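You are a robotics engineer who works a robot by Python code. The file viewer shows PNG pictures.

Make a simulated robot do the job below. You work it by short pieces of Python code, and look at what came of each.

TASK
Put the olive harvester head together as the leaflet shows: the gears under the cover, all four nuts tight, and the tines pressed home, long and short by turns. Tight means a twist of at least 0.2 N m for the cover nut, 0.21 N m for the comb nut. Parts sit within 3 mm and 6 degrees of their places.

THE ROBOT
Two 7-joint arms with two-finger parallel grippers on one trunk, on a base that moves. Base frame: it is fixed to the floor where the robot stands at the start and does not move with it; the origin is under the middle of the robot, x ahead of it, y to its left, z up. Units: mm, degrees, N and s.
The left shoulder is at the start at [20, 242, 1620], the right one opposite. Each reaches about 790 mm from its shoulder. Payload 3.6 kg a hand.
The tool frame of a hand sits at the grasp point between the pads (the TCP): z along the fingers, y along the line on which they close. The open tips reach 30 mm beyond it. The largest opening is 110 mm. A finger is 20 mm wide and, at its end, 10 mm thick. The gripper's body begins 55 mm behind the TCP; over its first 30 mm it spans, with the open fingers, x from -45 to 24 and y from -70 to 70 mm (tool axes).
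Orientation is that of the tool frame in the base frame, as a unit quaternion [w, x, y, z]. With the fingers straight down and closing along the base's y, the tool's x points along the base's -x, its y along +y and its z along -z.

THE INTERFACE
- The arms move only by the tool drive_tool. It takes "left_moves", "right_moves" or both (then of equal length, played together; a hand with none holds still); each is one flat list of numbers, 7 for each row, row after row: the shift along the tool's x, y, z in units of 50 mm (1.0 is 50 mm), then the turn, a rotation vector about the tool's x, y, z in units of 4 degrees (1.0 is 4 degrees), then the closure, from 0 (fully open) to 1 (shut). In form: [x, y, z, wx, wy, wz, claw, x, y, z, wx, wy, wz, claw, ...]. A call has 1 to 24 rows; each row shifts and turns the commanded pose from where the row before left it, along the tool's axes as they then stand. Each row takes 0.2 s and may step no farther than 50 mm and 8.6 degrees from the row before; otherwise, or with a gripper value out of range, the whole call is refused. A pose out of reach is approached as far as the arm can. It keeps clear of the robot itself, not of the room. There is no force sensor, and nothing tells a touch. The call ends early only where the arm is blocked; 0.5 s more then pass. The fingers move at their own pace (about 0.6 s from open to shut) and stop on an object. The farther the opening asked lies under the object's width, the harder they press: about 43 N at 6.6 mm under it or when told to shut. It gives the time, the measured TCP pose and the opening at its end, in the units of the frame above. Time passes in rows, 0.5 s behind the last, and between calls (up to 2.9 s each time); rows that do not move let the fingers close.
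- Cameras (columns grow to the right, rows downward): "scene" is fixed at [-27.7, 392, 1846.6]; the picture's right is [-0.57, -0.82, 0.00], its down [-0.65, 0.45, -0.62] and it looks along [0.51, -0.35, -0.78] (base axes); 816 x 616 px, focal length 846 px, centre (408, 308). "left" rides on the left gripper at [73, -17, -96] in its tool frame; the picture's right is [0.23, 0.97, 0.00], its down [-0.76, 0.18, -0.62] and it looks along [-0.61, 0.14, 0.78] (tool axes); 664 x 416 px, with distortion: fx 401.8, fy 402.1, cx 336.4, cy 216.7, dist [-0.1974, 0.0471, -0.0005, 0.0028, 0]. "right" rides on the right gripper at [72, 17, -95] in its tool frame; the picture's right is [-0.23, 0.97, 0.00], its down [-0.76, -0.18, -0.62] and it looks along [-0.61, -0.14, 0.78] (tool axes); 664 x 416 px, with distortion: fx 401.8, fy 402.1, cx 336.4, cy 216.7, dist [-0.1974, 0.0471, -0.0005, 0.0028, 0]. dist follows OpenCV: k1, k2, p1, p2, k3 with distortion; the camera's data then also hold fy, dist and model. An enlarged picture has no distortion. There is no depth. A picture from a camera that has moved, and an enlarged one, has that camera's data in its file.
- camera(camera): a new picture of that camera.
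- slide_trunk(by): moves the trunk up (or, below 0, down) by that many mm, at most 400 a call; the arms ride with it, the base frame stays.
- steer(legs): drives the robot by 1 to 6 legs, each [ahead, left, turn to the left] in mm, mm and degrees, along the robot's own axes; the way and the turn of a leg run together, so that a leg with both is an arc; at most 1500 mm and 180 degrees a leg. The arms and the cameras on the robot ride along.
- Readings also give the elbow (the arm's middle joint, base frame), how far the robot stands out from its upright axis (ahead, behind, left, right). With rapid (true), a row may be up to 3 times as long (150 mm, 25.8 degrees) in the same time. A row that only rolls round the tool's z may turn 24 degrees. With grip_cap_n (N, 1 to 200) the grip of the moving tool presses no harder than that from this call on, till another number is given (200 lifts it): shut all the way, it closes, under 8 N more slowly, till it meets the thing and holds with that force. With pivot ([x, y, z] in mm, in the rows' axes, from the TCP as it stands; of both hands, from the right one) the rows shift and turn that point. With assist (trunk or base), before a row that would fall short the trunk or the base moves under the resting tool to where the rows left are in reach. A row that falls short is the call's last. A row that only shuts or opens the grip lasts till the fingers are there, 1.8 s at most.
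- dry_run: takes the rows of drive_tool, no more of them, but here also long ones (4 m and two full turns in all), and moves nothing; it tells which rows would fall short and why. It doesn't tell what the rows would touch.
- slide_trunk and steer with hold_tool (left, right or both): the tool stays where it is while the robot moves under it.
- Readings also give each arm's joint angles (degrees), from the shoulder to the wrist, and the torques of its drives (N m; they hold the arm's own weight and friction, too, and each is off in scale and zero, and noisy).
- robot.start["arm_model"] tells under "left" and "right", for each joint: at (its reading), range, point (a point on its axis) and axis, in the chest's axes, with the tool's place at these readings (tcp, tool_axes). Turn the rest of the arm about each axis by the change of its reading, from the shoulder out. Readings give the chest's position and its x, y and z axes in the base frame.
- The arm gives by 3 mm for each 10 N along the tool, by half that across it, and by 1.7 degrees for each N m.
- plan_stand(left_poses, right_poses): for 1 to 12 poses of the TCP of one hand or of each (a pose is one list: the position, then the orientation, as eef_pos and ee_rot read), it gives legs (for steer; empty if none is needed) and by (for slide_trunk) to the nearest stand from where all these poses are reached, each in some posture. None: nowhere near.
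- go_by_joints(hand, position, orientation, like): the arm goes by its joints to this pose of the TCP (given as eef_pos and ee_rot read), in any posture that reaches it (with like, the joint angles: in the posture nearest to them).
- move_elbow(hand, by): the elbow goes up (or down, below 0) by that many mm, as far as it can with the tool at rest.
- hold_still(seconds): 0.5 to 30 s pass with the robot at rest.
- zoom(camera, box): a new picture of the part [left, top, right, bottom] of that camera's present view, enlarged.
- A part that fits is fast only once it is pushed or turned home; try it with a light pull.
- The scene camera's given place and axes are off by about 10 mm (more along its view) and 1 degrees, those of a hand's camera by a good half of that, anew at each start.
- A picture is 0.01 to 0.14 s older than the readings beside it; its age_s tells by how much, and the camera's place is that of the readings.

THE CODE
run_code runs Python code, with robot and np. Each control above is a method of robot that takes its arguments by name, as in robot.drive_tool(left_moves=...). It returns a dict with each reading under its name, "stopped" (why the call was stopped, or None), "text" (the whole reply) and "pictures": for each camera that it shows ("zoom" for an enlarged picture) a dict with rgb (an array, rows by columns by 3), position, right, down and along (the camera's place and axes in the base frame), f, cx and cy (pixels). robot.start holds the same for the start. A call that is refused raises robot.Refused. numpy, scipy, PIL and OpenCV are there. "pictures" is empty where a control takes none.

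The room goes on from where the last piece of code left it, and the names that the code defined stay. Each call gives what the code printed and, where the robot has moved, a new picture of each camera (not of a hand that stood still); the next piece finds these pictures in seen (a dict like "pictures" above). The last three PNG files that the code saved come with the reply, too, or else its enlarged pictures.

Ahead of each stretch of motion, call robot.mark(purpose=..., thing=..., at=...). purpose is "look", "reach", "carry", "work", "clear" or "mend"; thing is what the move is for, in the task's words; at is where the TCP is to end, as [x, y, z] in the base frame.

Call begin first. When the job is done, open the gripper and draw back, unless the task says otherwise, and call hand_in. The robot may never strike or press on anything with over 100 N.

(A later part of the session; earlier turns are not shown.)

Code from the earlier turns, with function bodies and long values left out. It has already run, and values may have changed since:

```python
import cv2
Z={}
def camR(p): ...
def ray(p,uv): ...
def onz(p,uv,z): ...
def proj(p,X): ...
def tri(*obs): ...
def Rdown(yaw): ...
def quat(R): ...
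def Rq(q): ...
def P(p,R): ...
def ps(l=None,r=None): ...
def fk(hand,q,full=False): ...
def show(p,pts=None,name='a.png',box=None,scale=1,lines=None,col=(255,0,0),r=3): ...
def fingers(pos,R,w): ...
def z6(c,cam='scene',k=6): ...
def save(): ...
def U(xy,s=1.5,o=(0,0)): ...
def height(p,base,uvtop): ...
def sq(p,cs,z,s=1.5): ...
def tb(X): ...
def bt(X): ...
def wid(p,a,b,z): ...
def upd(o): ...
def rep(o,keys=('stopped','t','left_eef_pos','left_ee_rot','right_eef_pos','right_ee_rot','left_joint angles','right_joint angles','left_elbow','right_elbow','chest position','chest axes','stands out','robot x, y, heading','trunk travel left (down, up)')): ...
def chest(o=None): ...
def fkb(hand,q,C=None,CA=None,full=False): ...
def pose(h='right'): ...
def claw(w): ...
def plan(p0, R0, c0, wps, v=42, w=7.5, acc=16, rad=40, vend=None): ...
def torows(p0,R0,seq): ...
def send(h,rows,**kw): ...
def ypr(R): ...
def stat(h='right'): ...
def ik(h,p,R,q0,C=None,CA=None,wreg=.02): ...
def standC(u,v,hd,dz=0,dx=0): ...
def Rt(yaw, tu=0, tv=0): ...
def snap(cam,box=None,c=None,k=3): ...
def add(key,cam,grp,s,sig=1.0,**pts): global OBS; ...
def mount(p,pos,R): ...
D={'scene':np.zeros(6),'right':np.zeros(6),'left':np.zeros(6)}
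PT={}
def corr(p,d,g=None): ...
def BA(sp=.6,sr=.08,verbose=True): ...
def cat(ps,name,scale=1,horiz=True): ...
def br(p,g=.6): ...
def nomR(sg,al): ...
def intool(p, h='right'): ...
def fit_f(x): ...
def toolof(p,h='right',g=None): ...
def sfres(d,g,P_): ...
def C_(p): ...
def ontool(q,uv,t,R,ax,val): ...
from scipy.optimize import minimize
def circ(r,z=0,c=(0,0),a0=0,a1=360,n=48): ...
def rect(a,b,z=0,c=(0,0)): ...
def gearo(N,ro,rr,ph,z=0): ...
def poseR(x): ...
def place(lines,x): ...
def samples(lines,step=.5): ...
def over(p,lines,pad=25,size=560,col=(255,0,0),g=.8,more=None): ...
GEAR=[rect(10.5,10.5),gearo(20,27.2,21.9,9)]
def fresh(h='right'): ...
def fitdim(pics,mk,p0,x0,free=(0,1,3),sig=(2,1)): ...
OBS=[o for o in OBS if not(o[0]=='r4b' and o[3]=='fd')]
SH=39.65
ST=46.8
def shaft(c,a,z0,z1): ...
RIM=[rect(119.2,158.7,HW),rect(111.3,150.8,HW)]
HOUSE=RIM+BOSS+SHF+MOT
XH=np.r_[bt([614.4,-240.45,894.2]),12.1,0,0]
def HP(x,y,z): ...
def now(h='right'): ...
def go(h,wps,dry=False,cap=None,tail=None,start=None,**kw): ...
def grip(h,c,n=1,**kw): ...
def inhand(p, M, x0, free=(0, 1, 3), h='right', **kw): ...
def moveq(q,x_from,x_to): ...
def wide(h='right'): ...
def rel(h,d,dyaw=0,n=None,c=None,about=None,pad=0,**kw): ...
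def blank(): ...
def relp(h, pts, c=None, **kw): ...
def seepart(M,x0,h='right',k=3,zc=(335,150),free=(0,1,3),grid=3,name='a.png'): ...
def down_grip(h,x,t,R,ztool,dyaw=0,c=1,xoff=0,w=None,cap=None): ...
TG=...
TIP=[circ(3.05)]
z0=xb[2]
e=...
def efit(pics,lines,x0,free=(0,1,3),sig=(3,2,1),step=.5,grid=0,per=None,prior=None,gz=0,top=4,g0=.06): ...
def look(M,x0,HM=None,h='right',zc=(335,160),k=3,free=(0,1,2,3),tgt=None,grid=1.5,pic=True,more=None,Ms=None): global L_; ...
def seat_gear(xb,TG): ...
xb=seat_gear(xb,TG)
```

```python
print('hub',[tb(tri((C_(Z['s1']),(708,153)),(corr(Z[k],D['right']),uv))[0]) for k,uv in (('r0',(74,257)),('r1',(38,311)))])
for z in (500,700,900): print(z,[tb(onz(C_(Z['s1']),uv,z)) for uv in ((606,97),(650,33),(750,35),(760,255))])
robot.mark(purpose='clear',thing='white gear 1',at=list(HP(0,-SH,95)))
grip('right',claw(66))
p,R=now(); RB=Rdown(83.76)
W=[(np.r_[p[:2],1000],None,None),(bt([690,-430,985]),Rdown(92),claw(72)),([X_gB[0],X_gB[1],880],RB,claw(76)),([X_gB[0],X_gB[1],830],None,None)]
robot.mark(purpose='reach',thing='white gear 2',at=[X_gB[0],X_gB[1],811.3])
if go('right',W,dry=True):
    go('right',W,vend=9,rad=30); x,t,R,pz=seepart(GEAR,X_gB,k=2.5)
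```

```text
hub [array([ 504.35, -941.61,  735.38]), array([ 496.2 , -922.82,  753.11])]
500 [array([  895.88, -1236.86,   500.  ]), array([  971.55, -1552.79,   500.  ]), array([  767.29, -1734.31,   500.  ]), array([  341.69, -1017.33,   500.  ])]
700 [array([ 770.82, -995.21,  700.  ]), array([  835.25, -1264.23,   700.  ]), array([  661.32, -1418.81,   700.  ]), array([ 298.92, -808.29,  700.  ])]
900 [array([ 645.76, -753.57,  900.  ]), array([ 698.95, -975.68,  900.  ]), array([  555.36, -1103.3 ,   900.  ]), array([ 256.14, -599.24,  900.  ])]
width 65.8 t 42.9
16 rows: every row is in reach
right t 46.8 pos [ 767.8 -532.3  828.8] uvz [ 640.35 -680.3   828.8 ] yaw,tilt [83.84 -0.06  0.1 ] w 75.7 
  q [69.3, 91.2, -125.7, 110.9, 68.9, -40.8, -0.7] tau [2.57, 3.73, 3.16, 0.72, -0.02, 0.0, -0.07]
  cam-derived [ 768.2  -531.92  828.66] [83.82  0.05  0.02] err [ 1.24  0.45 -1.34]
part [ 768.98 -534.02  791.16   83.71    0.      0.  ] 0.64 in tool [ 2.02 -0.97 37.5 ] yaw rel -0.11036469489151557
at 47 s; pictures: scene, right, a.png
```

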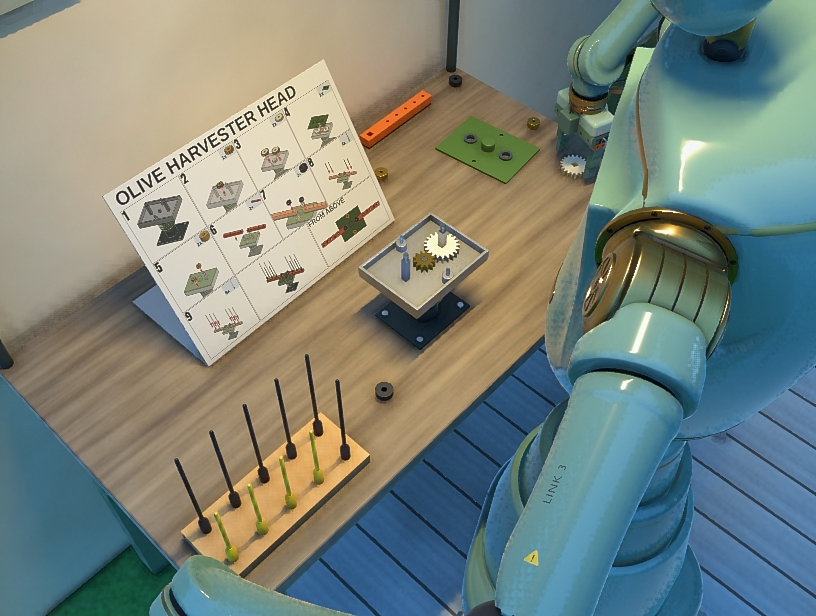

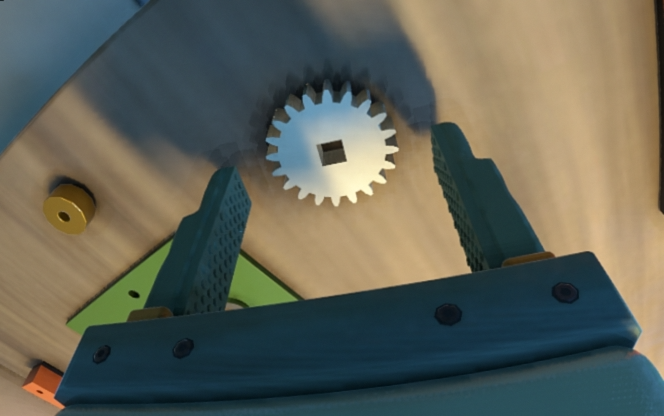

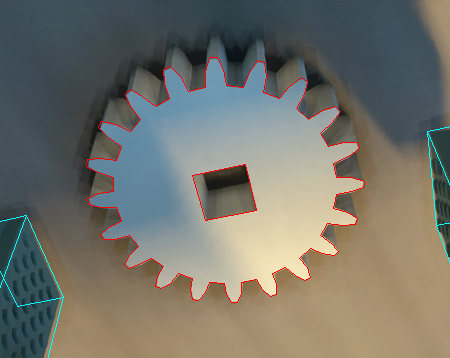

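```python
xa,s_=efit([L_['qz']],GEAR,L_['x'],free=(0,1,2,3),sig=(2,1)); print('bias check (seated gear): size-depth minus stereo',xa[2]-L_['x'][2])
xs,s_=efit([C_(pz)],GEAR,x,free=(0,1,2,3),sig=(2,1)); print('size depth',xs,R.T@(xs[:3]-t))
xs2,s_=efit([C_(pz),C_(Z['gears6'])],GEAR,x,free=(0,1,2,3),sig=(3,2,1)); print('stereo',xs2,s_,R.T@(xs2[:3]-t))
ps_=snap('scene',c=(580,160),k=6); over(C_(ps_),fingers(t,R,75.7),size=700,more=place(GEAR,X_gB)).save('a.png')
```

```text
bias check (seated gear): size-depth minus stereo 1.3636383537839265
size depth [ 769.02 -533.92  790.97   83.7     0.      0.  ] [ 1.92 -1.   37.69]
stereo [ 769.02 -533.45  789.91   83.71    0.      0.  ] 0.5572789814547909 [ 1.45 -0.95 38.75]
at 47 s; pictures: a.png
```

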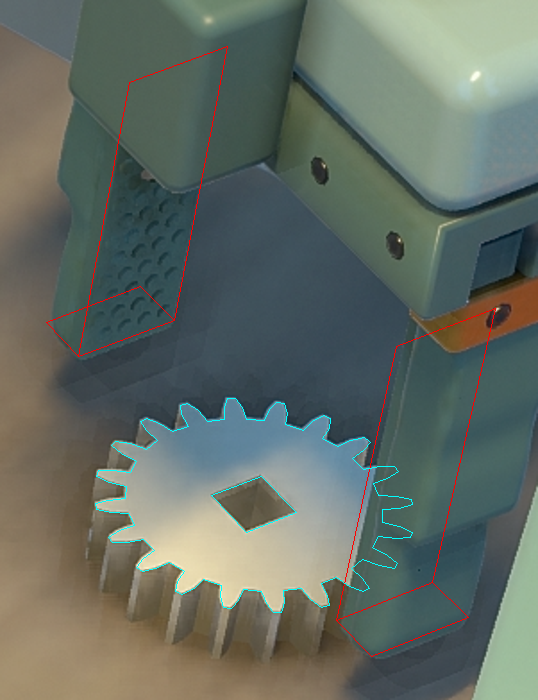

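```python
w=down_grip('right',xs2,t,R,19.8,-.1,w=68)
pz=snap('right',c=(335,170),k=2.5); xi,sc_,q=inhand(pz,GEAR,[0,0,-20,0],grid=1.5); xi,sc_,q=inhand(pz,GEAR,xi,free=(0,1,2,3),sig=(2,1)); xi[:3]+=(xi[:3]-q['position'])*1.4/abs(xi[2]-q['position'][2]); print(xi,sc_); blank()
if 50<w<56 and abs(xi[3])<3:
    Rg=Rdown(102.1-xi[3]); tgt=HP(0,SH,54.4+12+6-xi[2]+1)-Rg@[-xi[0],xi[1],0]; p,_=now()
    W=[(p+[0,0,55],None,None),(bt([680,-430,995]),Rdown(92),None),(tgt+[0,0,18],Rg,None),(tgt,None,None)]
    robot.mark(purpose='carry',thing='white gear 2',at=list(HP(0,SH,32.4)))
    if go('right',W,dry=True):
        go('right',W,vend=7,rad=35); TG=np.r_[HP(0,SH,12),102.1]; p,R=now()
        xb=look(GEAR,np.r_[p+R@[-xi[0],xi[1],-xi[2]+1],102.1,0,0],k=2.5,zc=(335,170),tgt=TG,grid=2.5)
```

```text
right t 48.7 pos [ 767.8 -533.5  810.4] uvz [ 640.1  -681.48  810.4 ] yaw,tilt [83.84 -0.11  0.2 ] w 52.9 
  q [67.1, 87.6, -126.7, 107.3, 66.7, -36.7, 0.5] tau [3.38, 4.9, 2.7, 0.79, -0.07, -0.04, -0.03]
[ -0.02  -0.27 -20.62  -0.15   0.     0.  ] 0.5637244599583894
17 rows: every row is in reach
right t 53.0 pos [644.7 -67.9 988.1] uvz [ 616.49 -200.46  988.1 ] yaw,tilt [102.02   0.25   0.06] w 52.9 
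  q [85.1, 19.5, -100.3, 108.7, 106.4, -96.3, 54.6] tau [14.33, -1.18, 6.89, 0.7, -0.01, -0.03, -0.06]
  cam-derived [645.8  -68.2  987.63] [102.03   0.36  -0.06] err [ 3.41  0.52 -0.59]
house shift [ 1.99 -0.15 -1.3  -0.11] 0.22 tool [ 615.52 -200.42  988.93] 
 part [ 615.99 -200.46  968.33] [101.98   0.     0.  ] 0.51 0.43 in tool [ 0.02 -0.34 20.6 ]
 to target (uvz) [ -1.65  -0.34 -62.13] yaw 0.1234240699835567
at 53 s; pictures: scene, right, a.png
```

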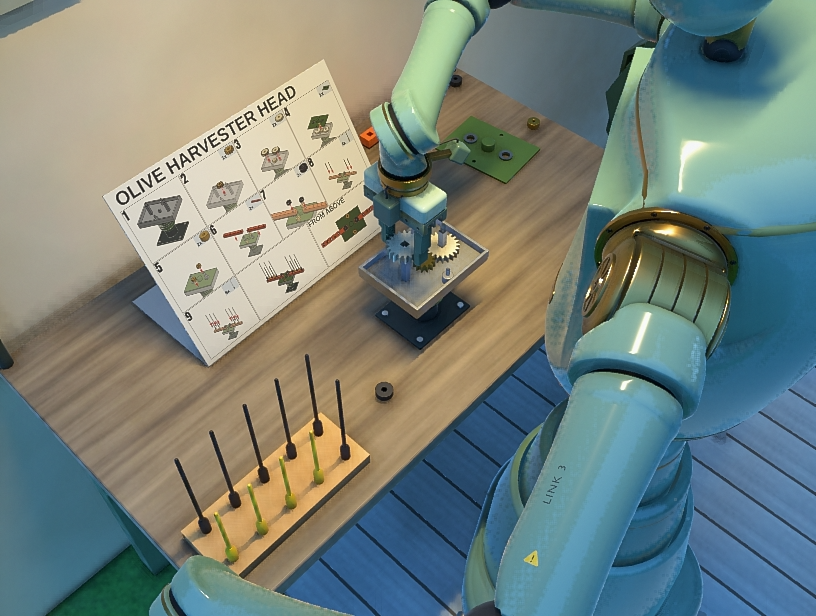

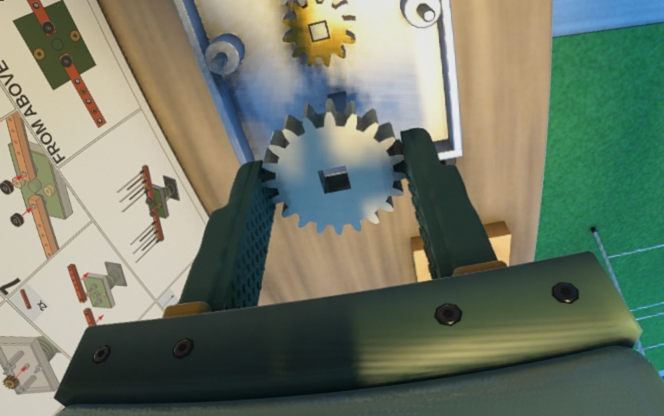

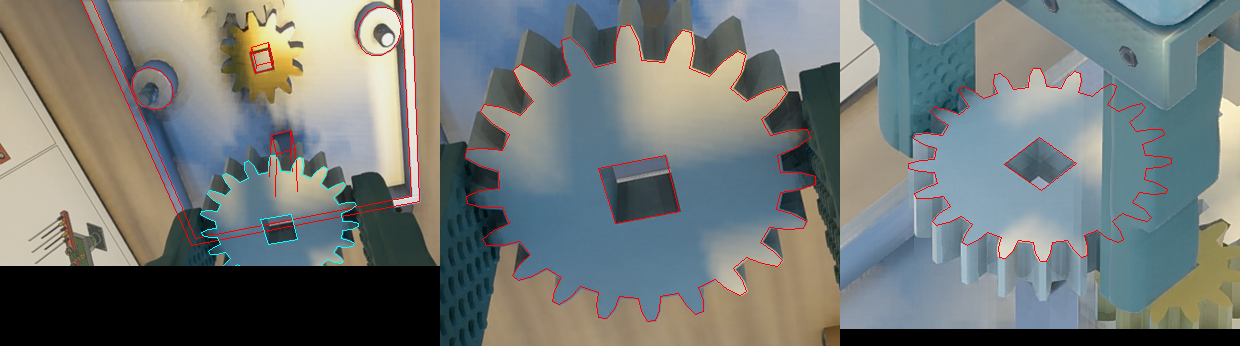

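```python
e=TG[:2]-xb[:2]; dy=TG[3]-xb[3]
relp('right',[(*e,-4,dy),(*e,-8,dy),(*e,-13,dy),(*e,-16.5,dy)])
xb=look(GEAR,xb+np.r_[e,-16.5,dy,0,0],k=2.5,zc=(335,170),tgt=TG,grid=1.5)
xt,s_=efit([L_['qz']],TIP,np.r_[HP(0,SH,54.8),0],free=(0,1),sig=(3,2,1),step=.2,grid=1)
oL=[o for o in OBS if o[0]=='h6' and o[3]=='shL'][0]
X,e_=tri((L_['qz'],proj(L_['qz'],xt[:3])),(C_(Z['h6']),oL[4])); print(tb(X),e_,'tip-gear',tb(X-xb[:3]))
```

```text
moved [ -3.75  -0.01 -15.76] asked [ -1.65  -0.34 -16.5 ] tau [14.33, -1.87, 6.58, 1.44, -0.14, -0.01, 0.01] w 52.9
house shift [ 0.41  0.15 -0.82 -0.03] 0.21 tool [ 613.51 -201.2   972.63] 
 part [ 613.93 -201.19  952.  ] [101.95   0.     0.  ] 0.61 0.45 in tool [ 0.01 -0.33 20.63]
 to target (uvz) [  0.4    0.39 -45.8 ] yaw 0.15116138495289988
[ 614.24 -200.64  949.37] [0.05 0.05] tip-gear [ 0.31  0.55 -2.63]
at 54 s; pictures: scene, right, a.png
```

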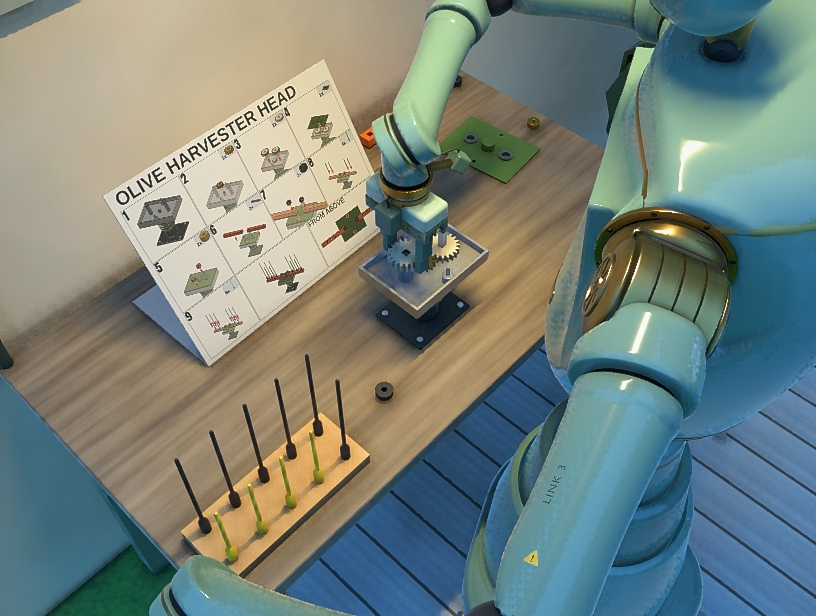

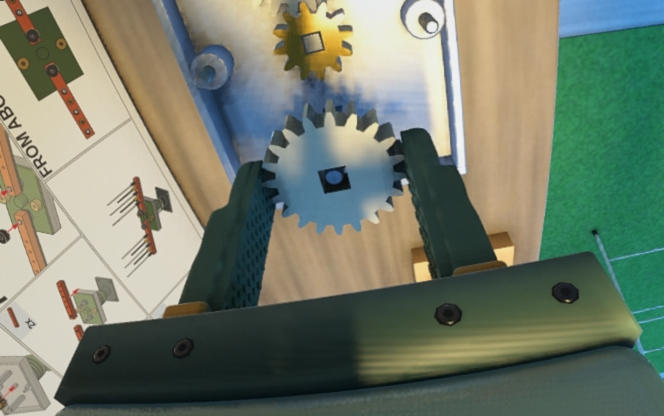

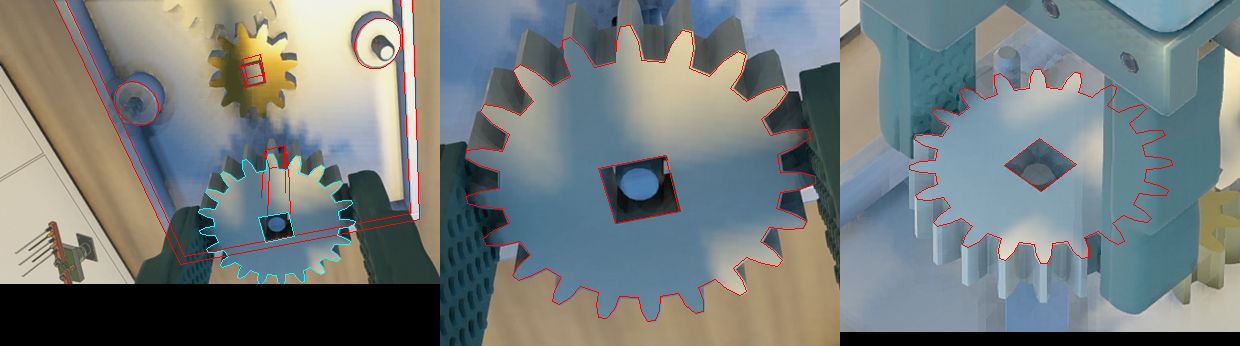

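```python
e=bt([.3,.35,0])[:2]; z0=xb[2]
relp('right',[(*e,-1.5),(*e,-4.5),(*e,-7.5)])
xb=look(GEAR,xb+np.r_[e,-7,0,0,0],k=2.5,zc=(335,170),tgt=TG,grid=1.5)
if z0-xb[2]>6.0: xb=seat_gear(xb,TG)
```

```text
moved [ 0.05  0.01 -8.56] asked [ 0.3   0.35 -7.5 ] tau [13.84, -0.8, 5.49, 1.18, 0.15, -0.35, -0.04] w 52.9
house shift [-0.28  1.1  -1.39 -0.05] 0.2 tool [ 613.62 -201.04  965.08] 
 part [ 613.98 -201.09  944.62] [101.98   0.     0.  ] 0.62 0.45 in tool [ 0.12 -0.3  20.46]
 to target (uvz) [  0.35   0.29 -38.42] yaw 0.11618933486013816
moved [  0.86   0.12 -27.54] asked [  0.18   0.15 -29.42] tau [13.38, -1.04, 5.09, 1.25, 0.15, -0.37, -0.07] w 52.9
house shift [ 0.24  0.55 -0.08  0.05] 0.21 tool [ 614.26 -201.22  936.48] 
 part [ 614.64 -201.1   915.7 ] [101.91   0.     0.  ] 0.45 0.33 in tool [-0.08 -0.31 20.78]
 to target (uvz) [-0.31  0.3  -9.5 ] yaw 0.1893691700582707
moved [ 0.09  0.42 -9.92] asked [ -0.16   0.15 -11.7 ] tau [11.13, -1.24, 4.04, 1.74, 0.06, -0.01, 0.01] w 52.9
house shift [ 0.56  0.11  0.3  -0.02] 0.21 tool [ 614.46 -200.97  926.26] 
 part [ 614.75 -201.01  905.73] [101.91   0.     0.  ] 0.5 0.36 in tool [ 0.09 -0.25 20.53]
 to target (uvz) [-0.42  0.21  0.47] yaw 0.18960825325115138
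at 57 s; pictures: scene, right, a.png
```

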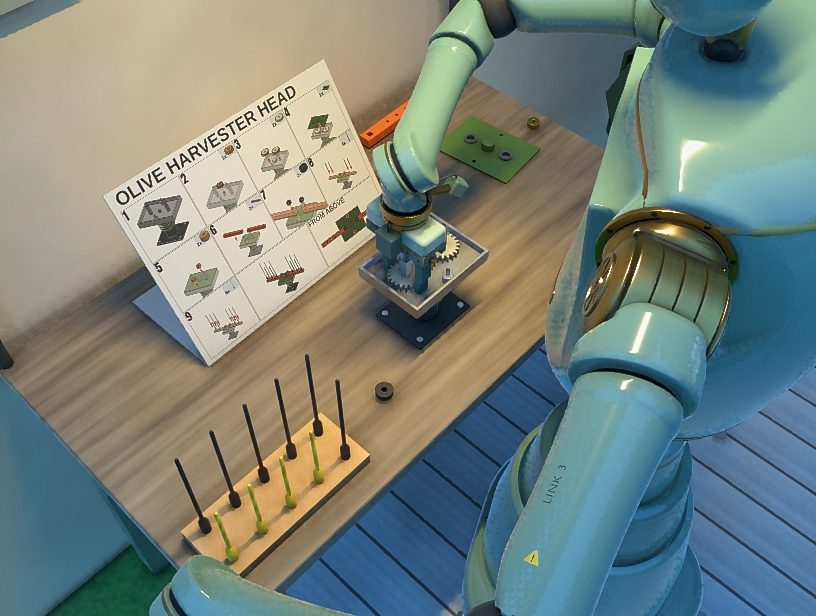

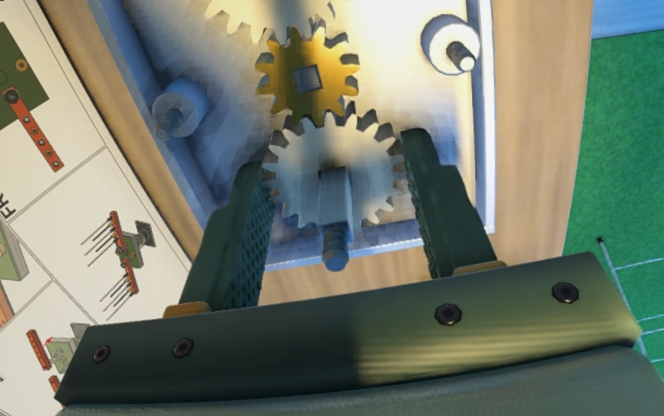

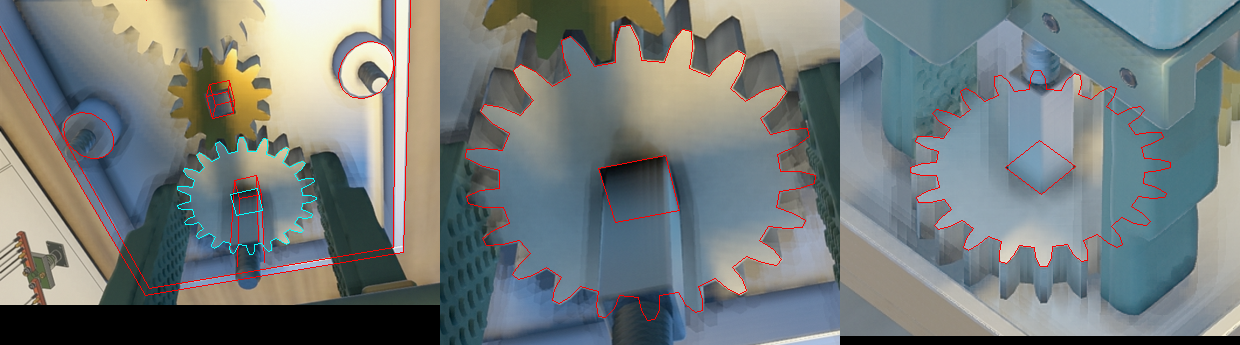

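```python
def cover(hr=4.0): return [rect(159.2,119.2),circ(3.85,0,(0,ST)),circ(3.85,0,(0,-ST))]+[circ(r,hr,(s_*SH,0)) for r in (13.1,7.8) for s_ in (1,-1)]
c=np.mean([PT[n] for n in('c1','c2','c3','c4')],0); q=C_(Z['cov6'])
X_cov,s_=efit([q],cover()[:3],np.r_[c,18.2],sig=(2,1),step=1); print(X_cov,s_)
for hr in (3,3.5,4,4.5,5,6,7.5):
    xx,s_=efit([q],cover(hr)[3:],X_cov,free=(0,1),sig=(2,1),grid=2); print(hr,xx[:2]-X_cov[:2],round(s_,2))
robot.mark(purpose='clear',thing='white gear 2',at=list(HP(0,SH,100)))
grip('right',claw(66))
p,R=now(); RC=Rdown(X_cov[3])
W=[(np.r_[p[:2],1005],None,None),(bt([700,-400,990]),Rdown(65),claw(56)),([X_cov[0],X_cov[1],890],RC,claw(46)),([X_cov[0],X_cov[1],840],None,None)]
robot.mark(purpose='reach',thing='cover',at=[X_cov[0],X_cov[1],814.6])
if go('right',W,dry=True): go('right',W,vend=9,rad=30)
pz=wide(); t,R=toolof(pz)
x,s_=efit([C_(pz)],cover(),X_cov,free=(0,1,2,3),grid=3,gz=2,sig=(2,1),step=1); print(x,s_,R.T@(x[:3]-t),x[3]-ypr(R)[0]); over(C_(pz),place(cover(),x),size=800,more=fingers(t,R,46)).save('a.png')
```

```text
[ 901.58 -434.88  783.29   18.35    0.      0.  ] 0.5427177030953283
3 [ 1.16 -1.06] 0.52
3.5 [ 0.72 -0.66] 0.52
4 [ 0.28 -0.28] 0.52
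4.5 [-0.16  0.12] 0.52
5 [-0.6   0.51] 0.52
6 [-1.47  1.3 ] 0.53
7.5 [-2.79  2.48] 0.53
width 65.6 t 57.7
17 rows: every row is in reach
right t 61.6 pos [ 903.  -435.3  837.8] uvz [ 792.76 -613.53  837.8 ] yaw,tilt [18.3   0.01  0.11] w 47.0 
  q [65.7, 72.2, -104.2, 87.3, 96.2, -56.7, 52.9] tau [9.6, 5.07, 4.97, 0.2, -0.15, 0.02, 0.02]
  cam-derived [ 903.5  -435.53  837.34] [18.24 -0.11  0.08] err [ 1.92 -0.65 -2.66]
[ 901.73 -435.93  783.75   18.33    0.      0.  ] 0.3786332144578806 [ 1.71  0.09 53.6 ] 0.08701398981730435
at 62 s; pictures: scene, right, a.png
```

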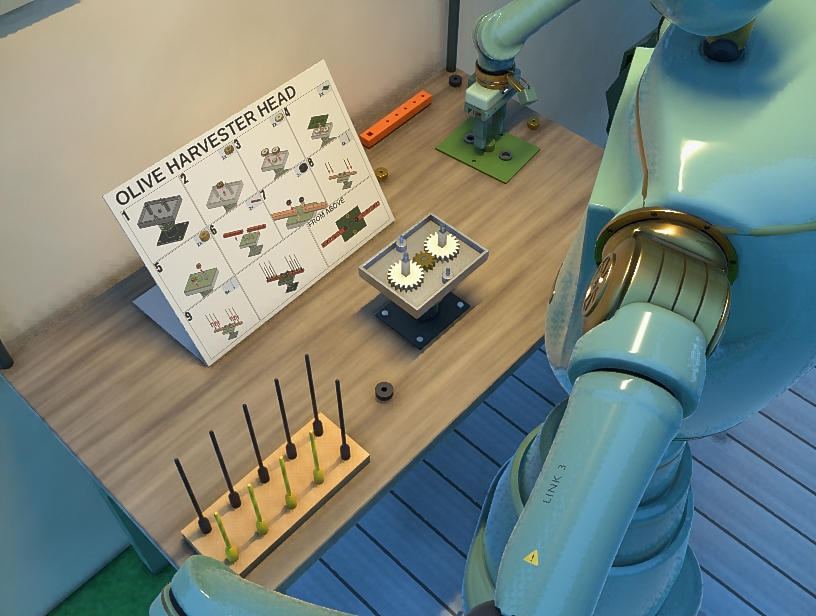

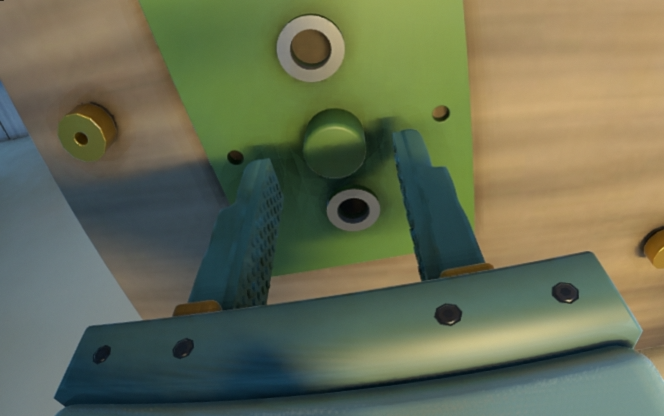

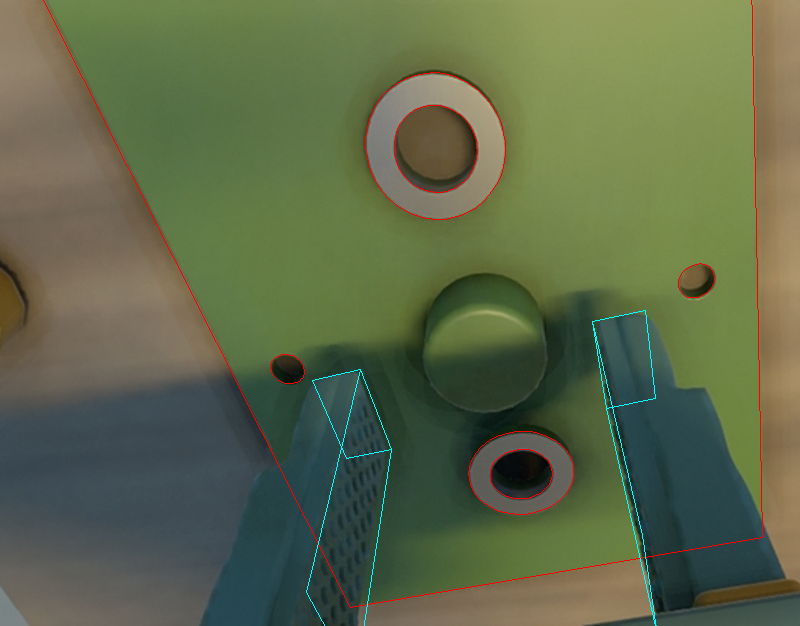

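```python
COV=cover(4.3)
w=down_grip('right',x,t,R,31.8,0,w=40)
pz=wide(); xi,sc_,q=inhand(pz,COV,[0,0,-31.8,0],free=(0,1,2,3),grid=1.5,gz=1.5,sig=(2,1),step=1); print(xi,sc_); blank()
if 22<w<28 and abs(xi[3])<3:
    Rg=Rdown(102.1-xi[3]); tgt=HP(0,0,55+4+8-xi[2])-Rg@[-xi[0],xi[1],0]; p,R0=now()
    W=[(p+[0,0,70],None,None),(bt([700,-450,1005]),Rdown(65),None),(tgt+[0,0,18],Rg,None),(tgt,None,None)]
    robot.mark(purpose='carry',thing='cover',at=list(HP(0,0,12.4+4+31.8)))
    if go('right',W,dry=True,v=36,w=7):
        go('right',W,vend=7,rad=35,v=36,w=7)
        pw=wide(); ps_=snap('scene',c=(424,245),k=5); t,R=toolof(pw)
        xi2,sc_,q=inhand(pw,COV,xi,free=range(6),sig=(2,1),step=1); print('in hand',xi2,sc_)
        xc,s_=efit([C_(pw),C_(ps_)],COV,np.r_[t+R@[-xi2[0],xi2[1],-xi2[2]],102.1,0,0],free=(0,1,2,3),grid=2,gz=1,sig=(2,1),step=1); print(tb(xc[:3]),xc[3],s_)
        cat([over(C_(pw),place(COV,xc),size=620),over(C_(ps_),place(COV,xc),size=700,more=place(RIM,XH))],'a.png')
```

```text
right t 63.1 pos [ 902.4 -434.5  815.6] uvz [ 792.34 -612.62  815.6 ] yaw,tilt [18.3  0.   0. ] w 24.5 
  q [64.5, 69.2, -106.7, 83.7, 95.9, -52.4, 51.3] tau [9.9, 4.4, 4.65, -0.48, -0.16, -0.12, 0.03]
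[  0.28  -0.13 -31.95   0.05   0.     0.  ] 0.32979949521838625
18 rows: every row is in reach
right t 67.4 pos [ 648.4 -108.8  993.1] uvz [ 611.61 -241.23  993.1 ] yaw,tilt [102.02   0.16  -0.02] w 24.5 
  q [86.0, 26.6, -101.0, 117.6, 105.8, -96.8, 56.8] tau [14.13, -1.78, 6.7, 0.86, 0.0, -0.08, -0.05]
  cam-derived [ 650.44 -108.51  993.94] [101.96   0.26  -0.11] err [-0.46 -0.76  0.79]
in hand [  0.33  -0.18 -32.     0.05   0.17  -0.4 ] 0.36660997159243147
[ 613.55 -240.96  960.76] 102.0505644771403 0.347481565893343
at 67 s; pictures: scene, right, a.png
```

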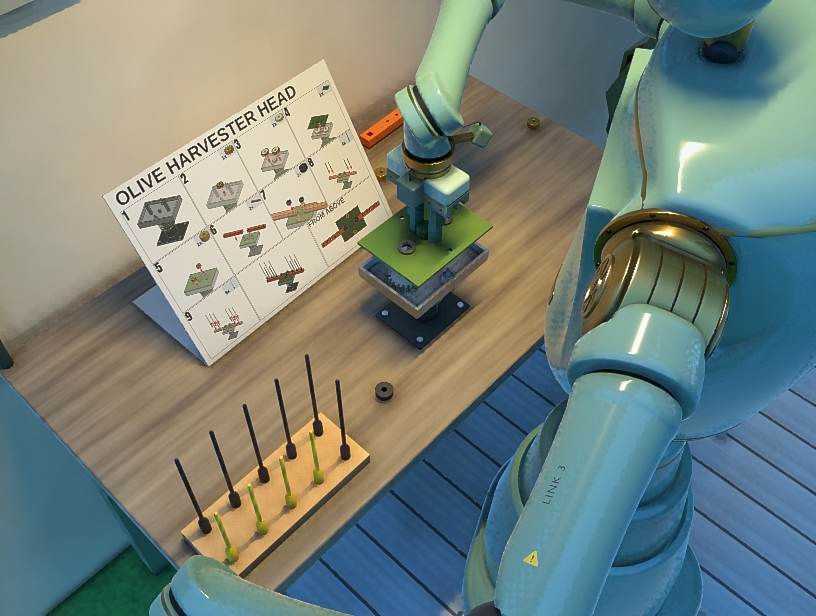

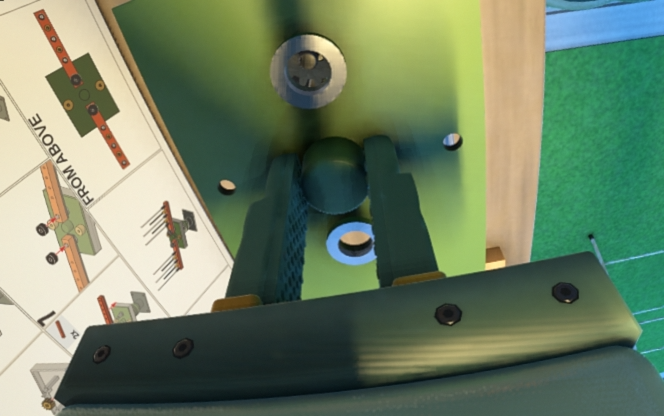

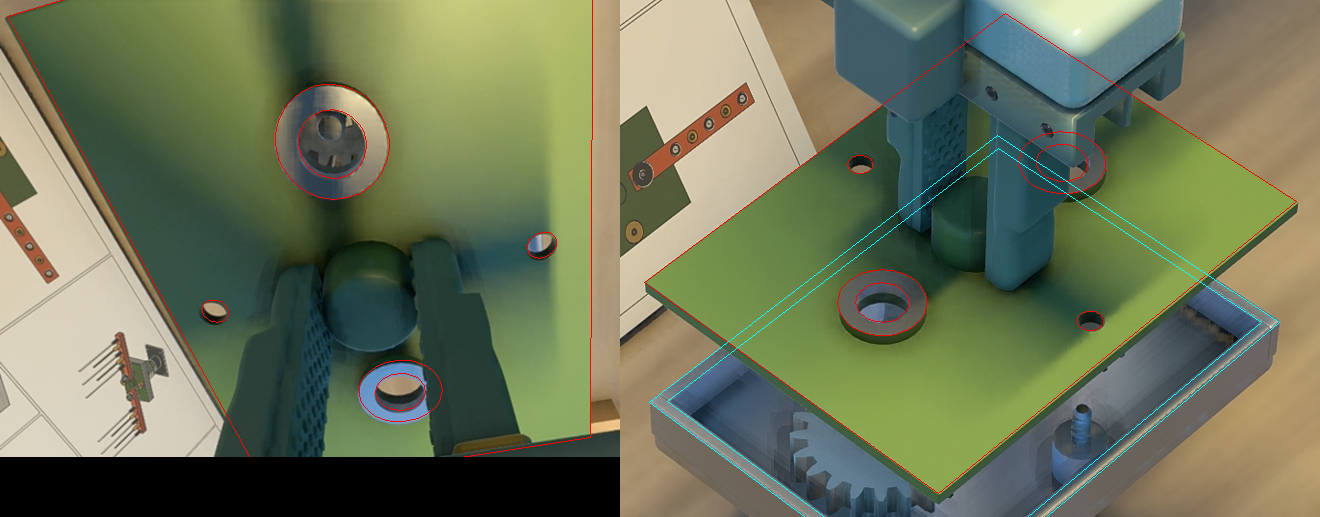

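```python
def tips(z=54.8): return [circ(3.05,z,(0,SH)),circ(3.05,z,(0,-SH))]
def lookcov(x0):
    pw=wide(); ps_=snap('scene',c=(424,252),k=5); pn=snap('right',box=[220,0,440,138]); pf=snap('right',c=(355,240),k=4); t,R=toolof(pw)
    xi2,sc_,q=inhand(pw,COV,xi,free=(0,1,2,3),sig=(2,1),step=1)
    xc=np.r_[t+R@[-xi2[0],xi2[1],-xi2[2]],ypr(R)[0]+xi2[3],0,0]
    xs,s1=efit([C_(ps_)],COV,x0,free=(0,1,3),grid=2,sig=(2,1),step=1)
    oR=[o for o in OBS if o[0]=='h6' and o[3]=='shR'][0]
    a,s2=efit([C_(pn)],TIP,np.r_[HP(0,-SH,54.8),0],free=(0,1),grid=3,sig=(3,2,1),step=.2); b,s3=efit([C_(pf)],TIP,np.r_[HP(0,SH,54.8),0],free=(0,1),grid=3,sig=(3,2,1),step=.2)
    # shift the hand camera so that both tips fall on their known places
    o=C_(pn)['position']; A=np.zeros((3,3));bb=np.zeros(3)
    for X,Y in ((a[:3],HP(0,-SH,54.8)),(b[:3],HP(0,SH,54.8))):
        d=(X-o)/np.linalg.norm(X-o); M=np.eye(3)-np.outer(d,d); A+=M/.1**2; bb+=M@(Y-X)/.1**2
    sh=np.linalg.solve(A+np.eye(3)/.8**2,bb)
    print('hand: cover',tb(xc[:3]+sh),xc[3],'shift',sh,round(s2,2),round(s3,2),' scene (z given):',tb(xs[:3]),xs[3],round(s1,2))
    xs2=xs.copy(); os_=C_(ps_)['position']; xs2[:3]=os_+(xs[:3]-os_)*(xc[2]+sh[2]-os_[2])/(xs[2]-os_[2]); print(' scene at hand z',tb(xs2[:3]),'target',tb(XH[:3]))
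    cat([over(C_(pn),place(TIP,a),pad=110,size=380,more=place(COV,xc)),over(C_(pf),place(TIP,b),pad=110,size=380,more=place(COV,xc)),over(C_(ps_),place(COV,xs),size=520)],'a.png')
    xc[:3]+=sh; return xc,xs2
e=XH[:2]-xc[:2]
relp('right',[(*e,-4),(*e,-9),(*e,-14),(*e,-17.5)])
xc,xs=lookcov(xc+np.r_[e,-17.5,0,0,0])
```

```text
moved [  0.19   0.17 -18.33] asked [  0.85   0.51 -17.5 ] tau [13.94, -1.0, 6.63, 1.63, -0.17, 0.03, 0.01] w 24.5
hand: cover [ 613.67 -239.83  942.39] 101.86422016734889 shift [-1.38  1.81 -0.74] 0.4 0.76  scene (z given): [ 613.67 -240.06  943.26] 101.89914507869622 0.46
 scene at hand z [ 614.21 -240.66  942.39] target [ 614.4  -240.45  894.2 ]
at 69 s; pictures: scene, right, a.png
```

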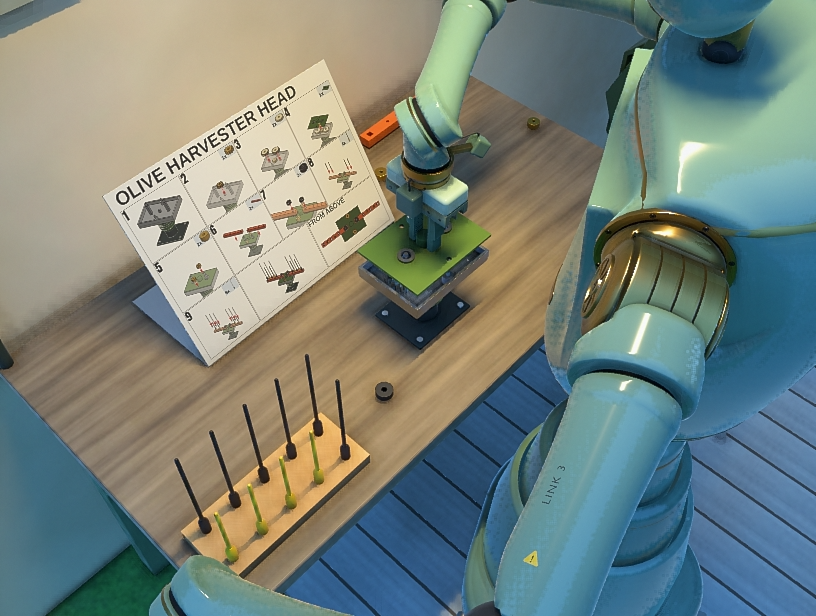

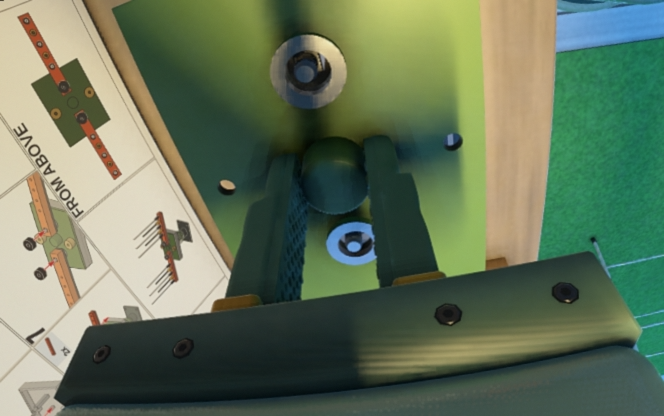

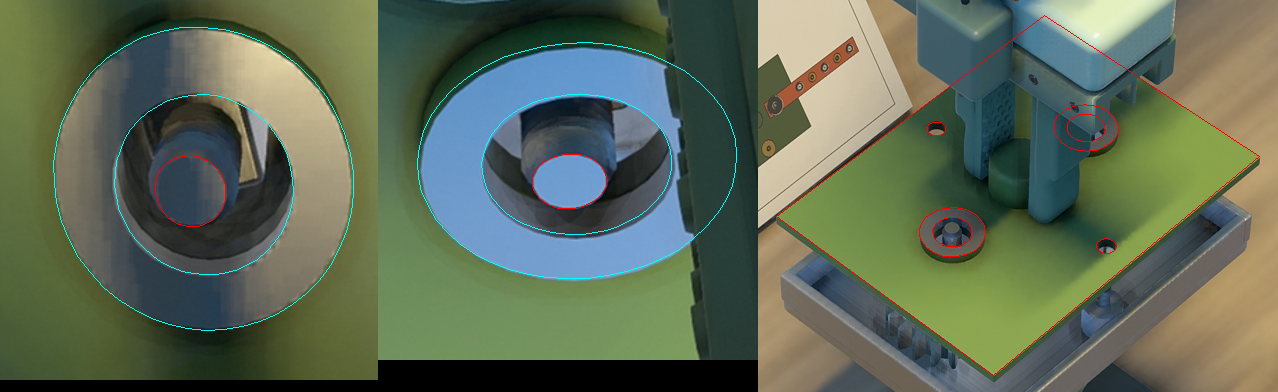

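```python
e=bt([.7,-.45,0])[:2]
relp('right',[(*e,-1.5,.2),(*e,-5,.2),(*e,-10,.2),(*e,-15.5,.2)])
pw=wide(); ps_=snap('scene',c=(424,257),k=5); t,R=toolof(pw)
def lookcov2(z):
    pw=wide(); ps_=snap('scene',c=(424,257),k=5); pa=snap('right',c=(452,142),k=6); pb=snap('right',c=(227,187),k=6); t,R=toolof(pw)
    xi2,sc_,q=inhand(pw,COV,xi,free=range(6),sig=(2,1),step=1); print('in hand',xi2)
    xc=np.r_[t+R@[-xi2[0],xi2[1],-xi2[2]],ypr(R)[0]+xi2[3],0,0]
    xs,s1=efit([C_(ps_)],COV,np.r_[XH[:2],z,102.1],free=(0,1,3),grid=2,sig=(2,1),step=1); print('by readings',tb(xc[:3]),xc[3],'scene at z',z,tb(xs[:3]),xs[3],s1)
    xs3,s1=efit([C_(ps_)],COV,xs,free=range(6),sig=(1.5,1),step=1); print('scene 6dof',tb(xs3[:3]),xs3[3:],s1)
    studs=[circ(2.3,26.8,(ST,0)),circ(2.3,26.8,(-ST,0))]
    cat([over(C_(pb),place(COV[1:3],xc),pad=400,size=330,more=place(studs,XH),g=.5),over(C_(pa),place(COV[1:3],xc),pad=400,size=330,more=place(studs,XH),g=.5),over(C_(ps_),place(COV,xs),size=640,more=place(studs,XH))],'a.png'); return xc,xs
xc,xs=lookcov2(927.6)
```

```text
moved [  2.52   1.44 -14.32] asked [  0.7   -0.45 -15.5 ] tau [14.23, -1.04, 6.72, 1.95, -0.16, 0.01, -0.04] w 24.5
in hand [  0.32  -0.17 -31.97   0.1    0.2   -0.38]
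by readings [ 615.96 -239.97  928.86] 102.50698144206508 scene at z 927.6 [ 615.67 -240.12  927.6 ] 102.43882228301409 0.4346886395078731
scene 6dof [ 614.24 -238.45  930.11] [102.56   0.11  -0.22] 0.45183906738296664
at 70 s; pictures: scene, right, a.png
```

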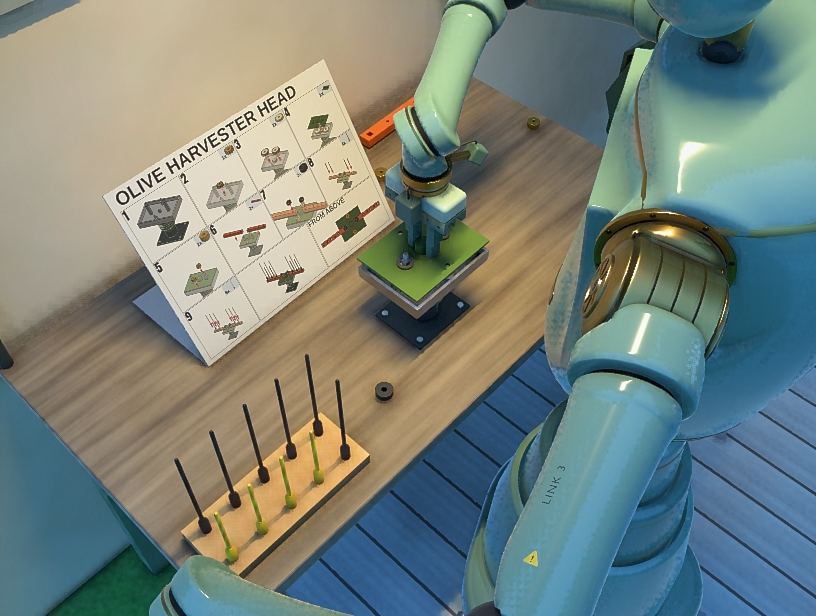

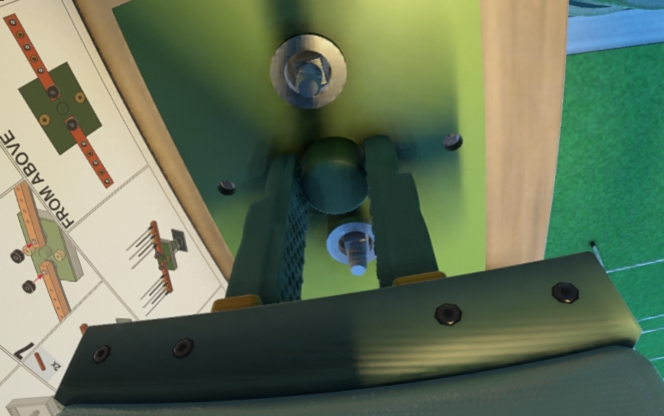

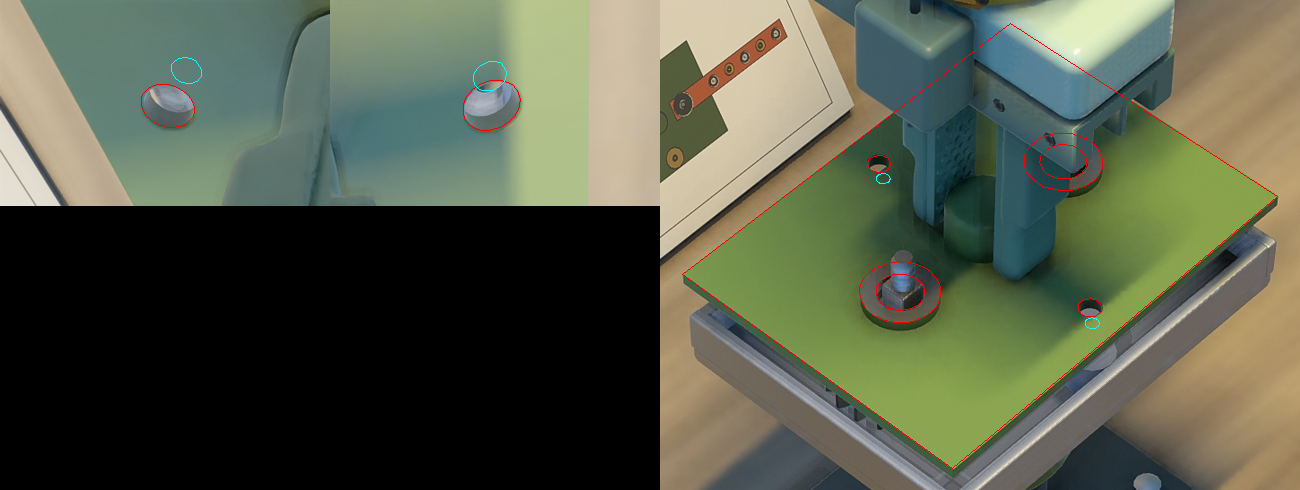

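```python
def lookcov(z):
    pw=wide(); ps_=snap('scene',c=(424,257),k=5); pn=snap('right',box=[220,20,440,158]); pf=snap('right',c=(357,262),k=4); t,R=toolof(pw)
    xi2,sc_,q=inhand(pw,COV,xi,free=(0,1,2,3),sig=(2,1),step=1)
    xc=np.r_[t+R@[-xi2[0],xi2[1],-xi2[2]],ypr(R)[0]+xi2[3],0,0]
    xs,s1=efit([C_(ps_)],COV,np.r_[XH[:2],z,102.1],free=(0,1,3),grid=2,sig=(2,1),step=1)
    a,s2=efit([C_(pn)],TIP,np.r_[HP(0,-SH,54.8),0],free=(0,1),grid=3,sig=(3,2,1),step=.2); b,s3=efit([C_(pf)],TIP,np.r_[HP(0,SH,54.8),0],free=(0,1),grid=3,sig=(3,2,1),step=.2)
    o=C_(pn)['position']; A=np.zeros((3,3));bb=np.zeros(3)
    for X,Y in ((a[:3],HP(0,-SH,54.8)),(b[:3],HP(0,SH,54.8))):
        d=(X-o)/np.linalg.norm(X-o); M=np.eye(3)-np.outer(d,d); A+=M/.1**2; bb+=M@(Y-X)/.1**2
    d=xs[:3]-C_(ps_)['position']; d/=np.linalg.norm(d); M=np.eye(3)-np.outer(d,d); sh0=np.linalg.solve(A+np.eye(3),bb); A+=M/.1**2; bb+=M@(xs[:3]-xc[:3])/.1**2
    sh=np.linalg.solve(A+np.eye(3),bb); print('hand only',tb(xc[:3]+sh0),'both',tb(xc[:3]+sh),'yaw',xc[3],xs[3],round(s2,2),round(s3,2),'target',tb(XH[:3]))
    cat([over(C_(pn),place(TIP,a),pad=110,size=330,more=place(COV,xc)),over(C_(pf),place(TIP,b),pad=110,size=330,more=place(COV,xc)),over(C_(ps_),place(COV,xs),size=520)],'a.png')
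    xc[:3]+=sh; xc[3]=xs[3]; return xc
xc=lookcov(928.3)
```

```text
hand only [ 615.39 -239.47  927.32] both [ 615.35 -239.83  927.9 ] yaw 102.43759050719277 102.44572138493734 0.45 0.61 target [ 614.4  -240.45  894.2 ]
at 70 s; pictures: a.png
```

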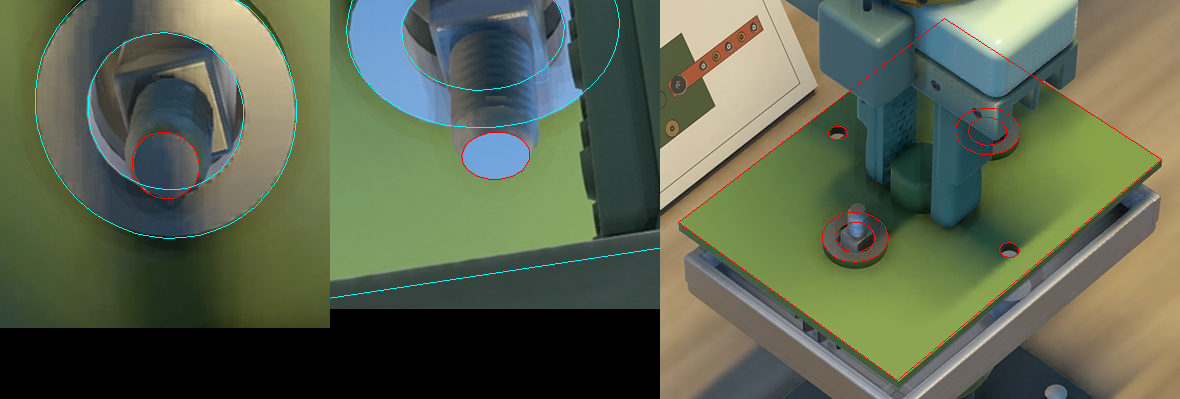

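```python
e=bt([-.75,-.55,0])[:2]; z0=now()[0][2]
relp('right',[(*e,-1.5,-.2),(*e,-4,-.2),(*e,-7,-.2)])
xc=lookcov(921)
if xc[2]<922.5:
    dz=XH[2]+12.4+4-xc[2]-2.5; e=(XH[:2]-xc[:2])*.5
    relp('right',[(*e,dz*f) for f in (.35,.7,1)])
    xc,xs=lookcov2(910.6)
```

```text
moved [-1.64 -1.49 -7.39] asked [-0.75 -0.55 -7.  ] tau [13.9, -1.09, 6.58, 1.96, -0.05, 0.06, -0.07] w 24.5
hand only [ 613.51 -240.31  919.89] both [ 613.5  -240.59  920.34] yaw 102.40261595043091 102.42300000730258 0.43 0.61 target [ 614.4  -240.45  894.2 ]
moved [-0.06 -0.45 -9.1 ] asked [  0.45   0.07 -12.24] tau [11.51, -1.87, 4.24, 1.36, 0.05, 0.1, -0.01] w 24.5
in hand [  0.22  -0.09 -32.39   0.06   0.1    0.37]
by readings [ 614.74 -241.85  912.05] 102.47708034389048 scene at z 910.6 [ 615.59 -241.37  910.6 ] 102.45836212887518 0.4205933102335146
scene 6dof [ 613.92 -239.48  913.51] [102.53   0.1   -0.05] 0.43186044249895666
at 71 s; pictures: scene, right, a.png
```

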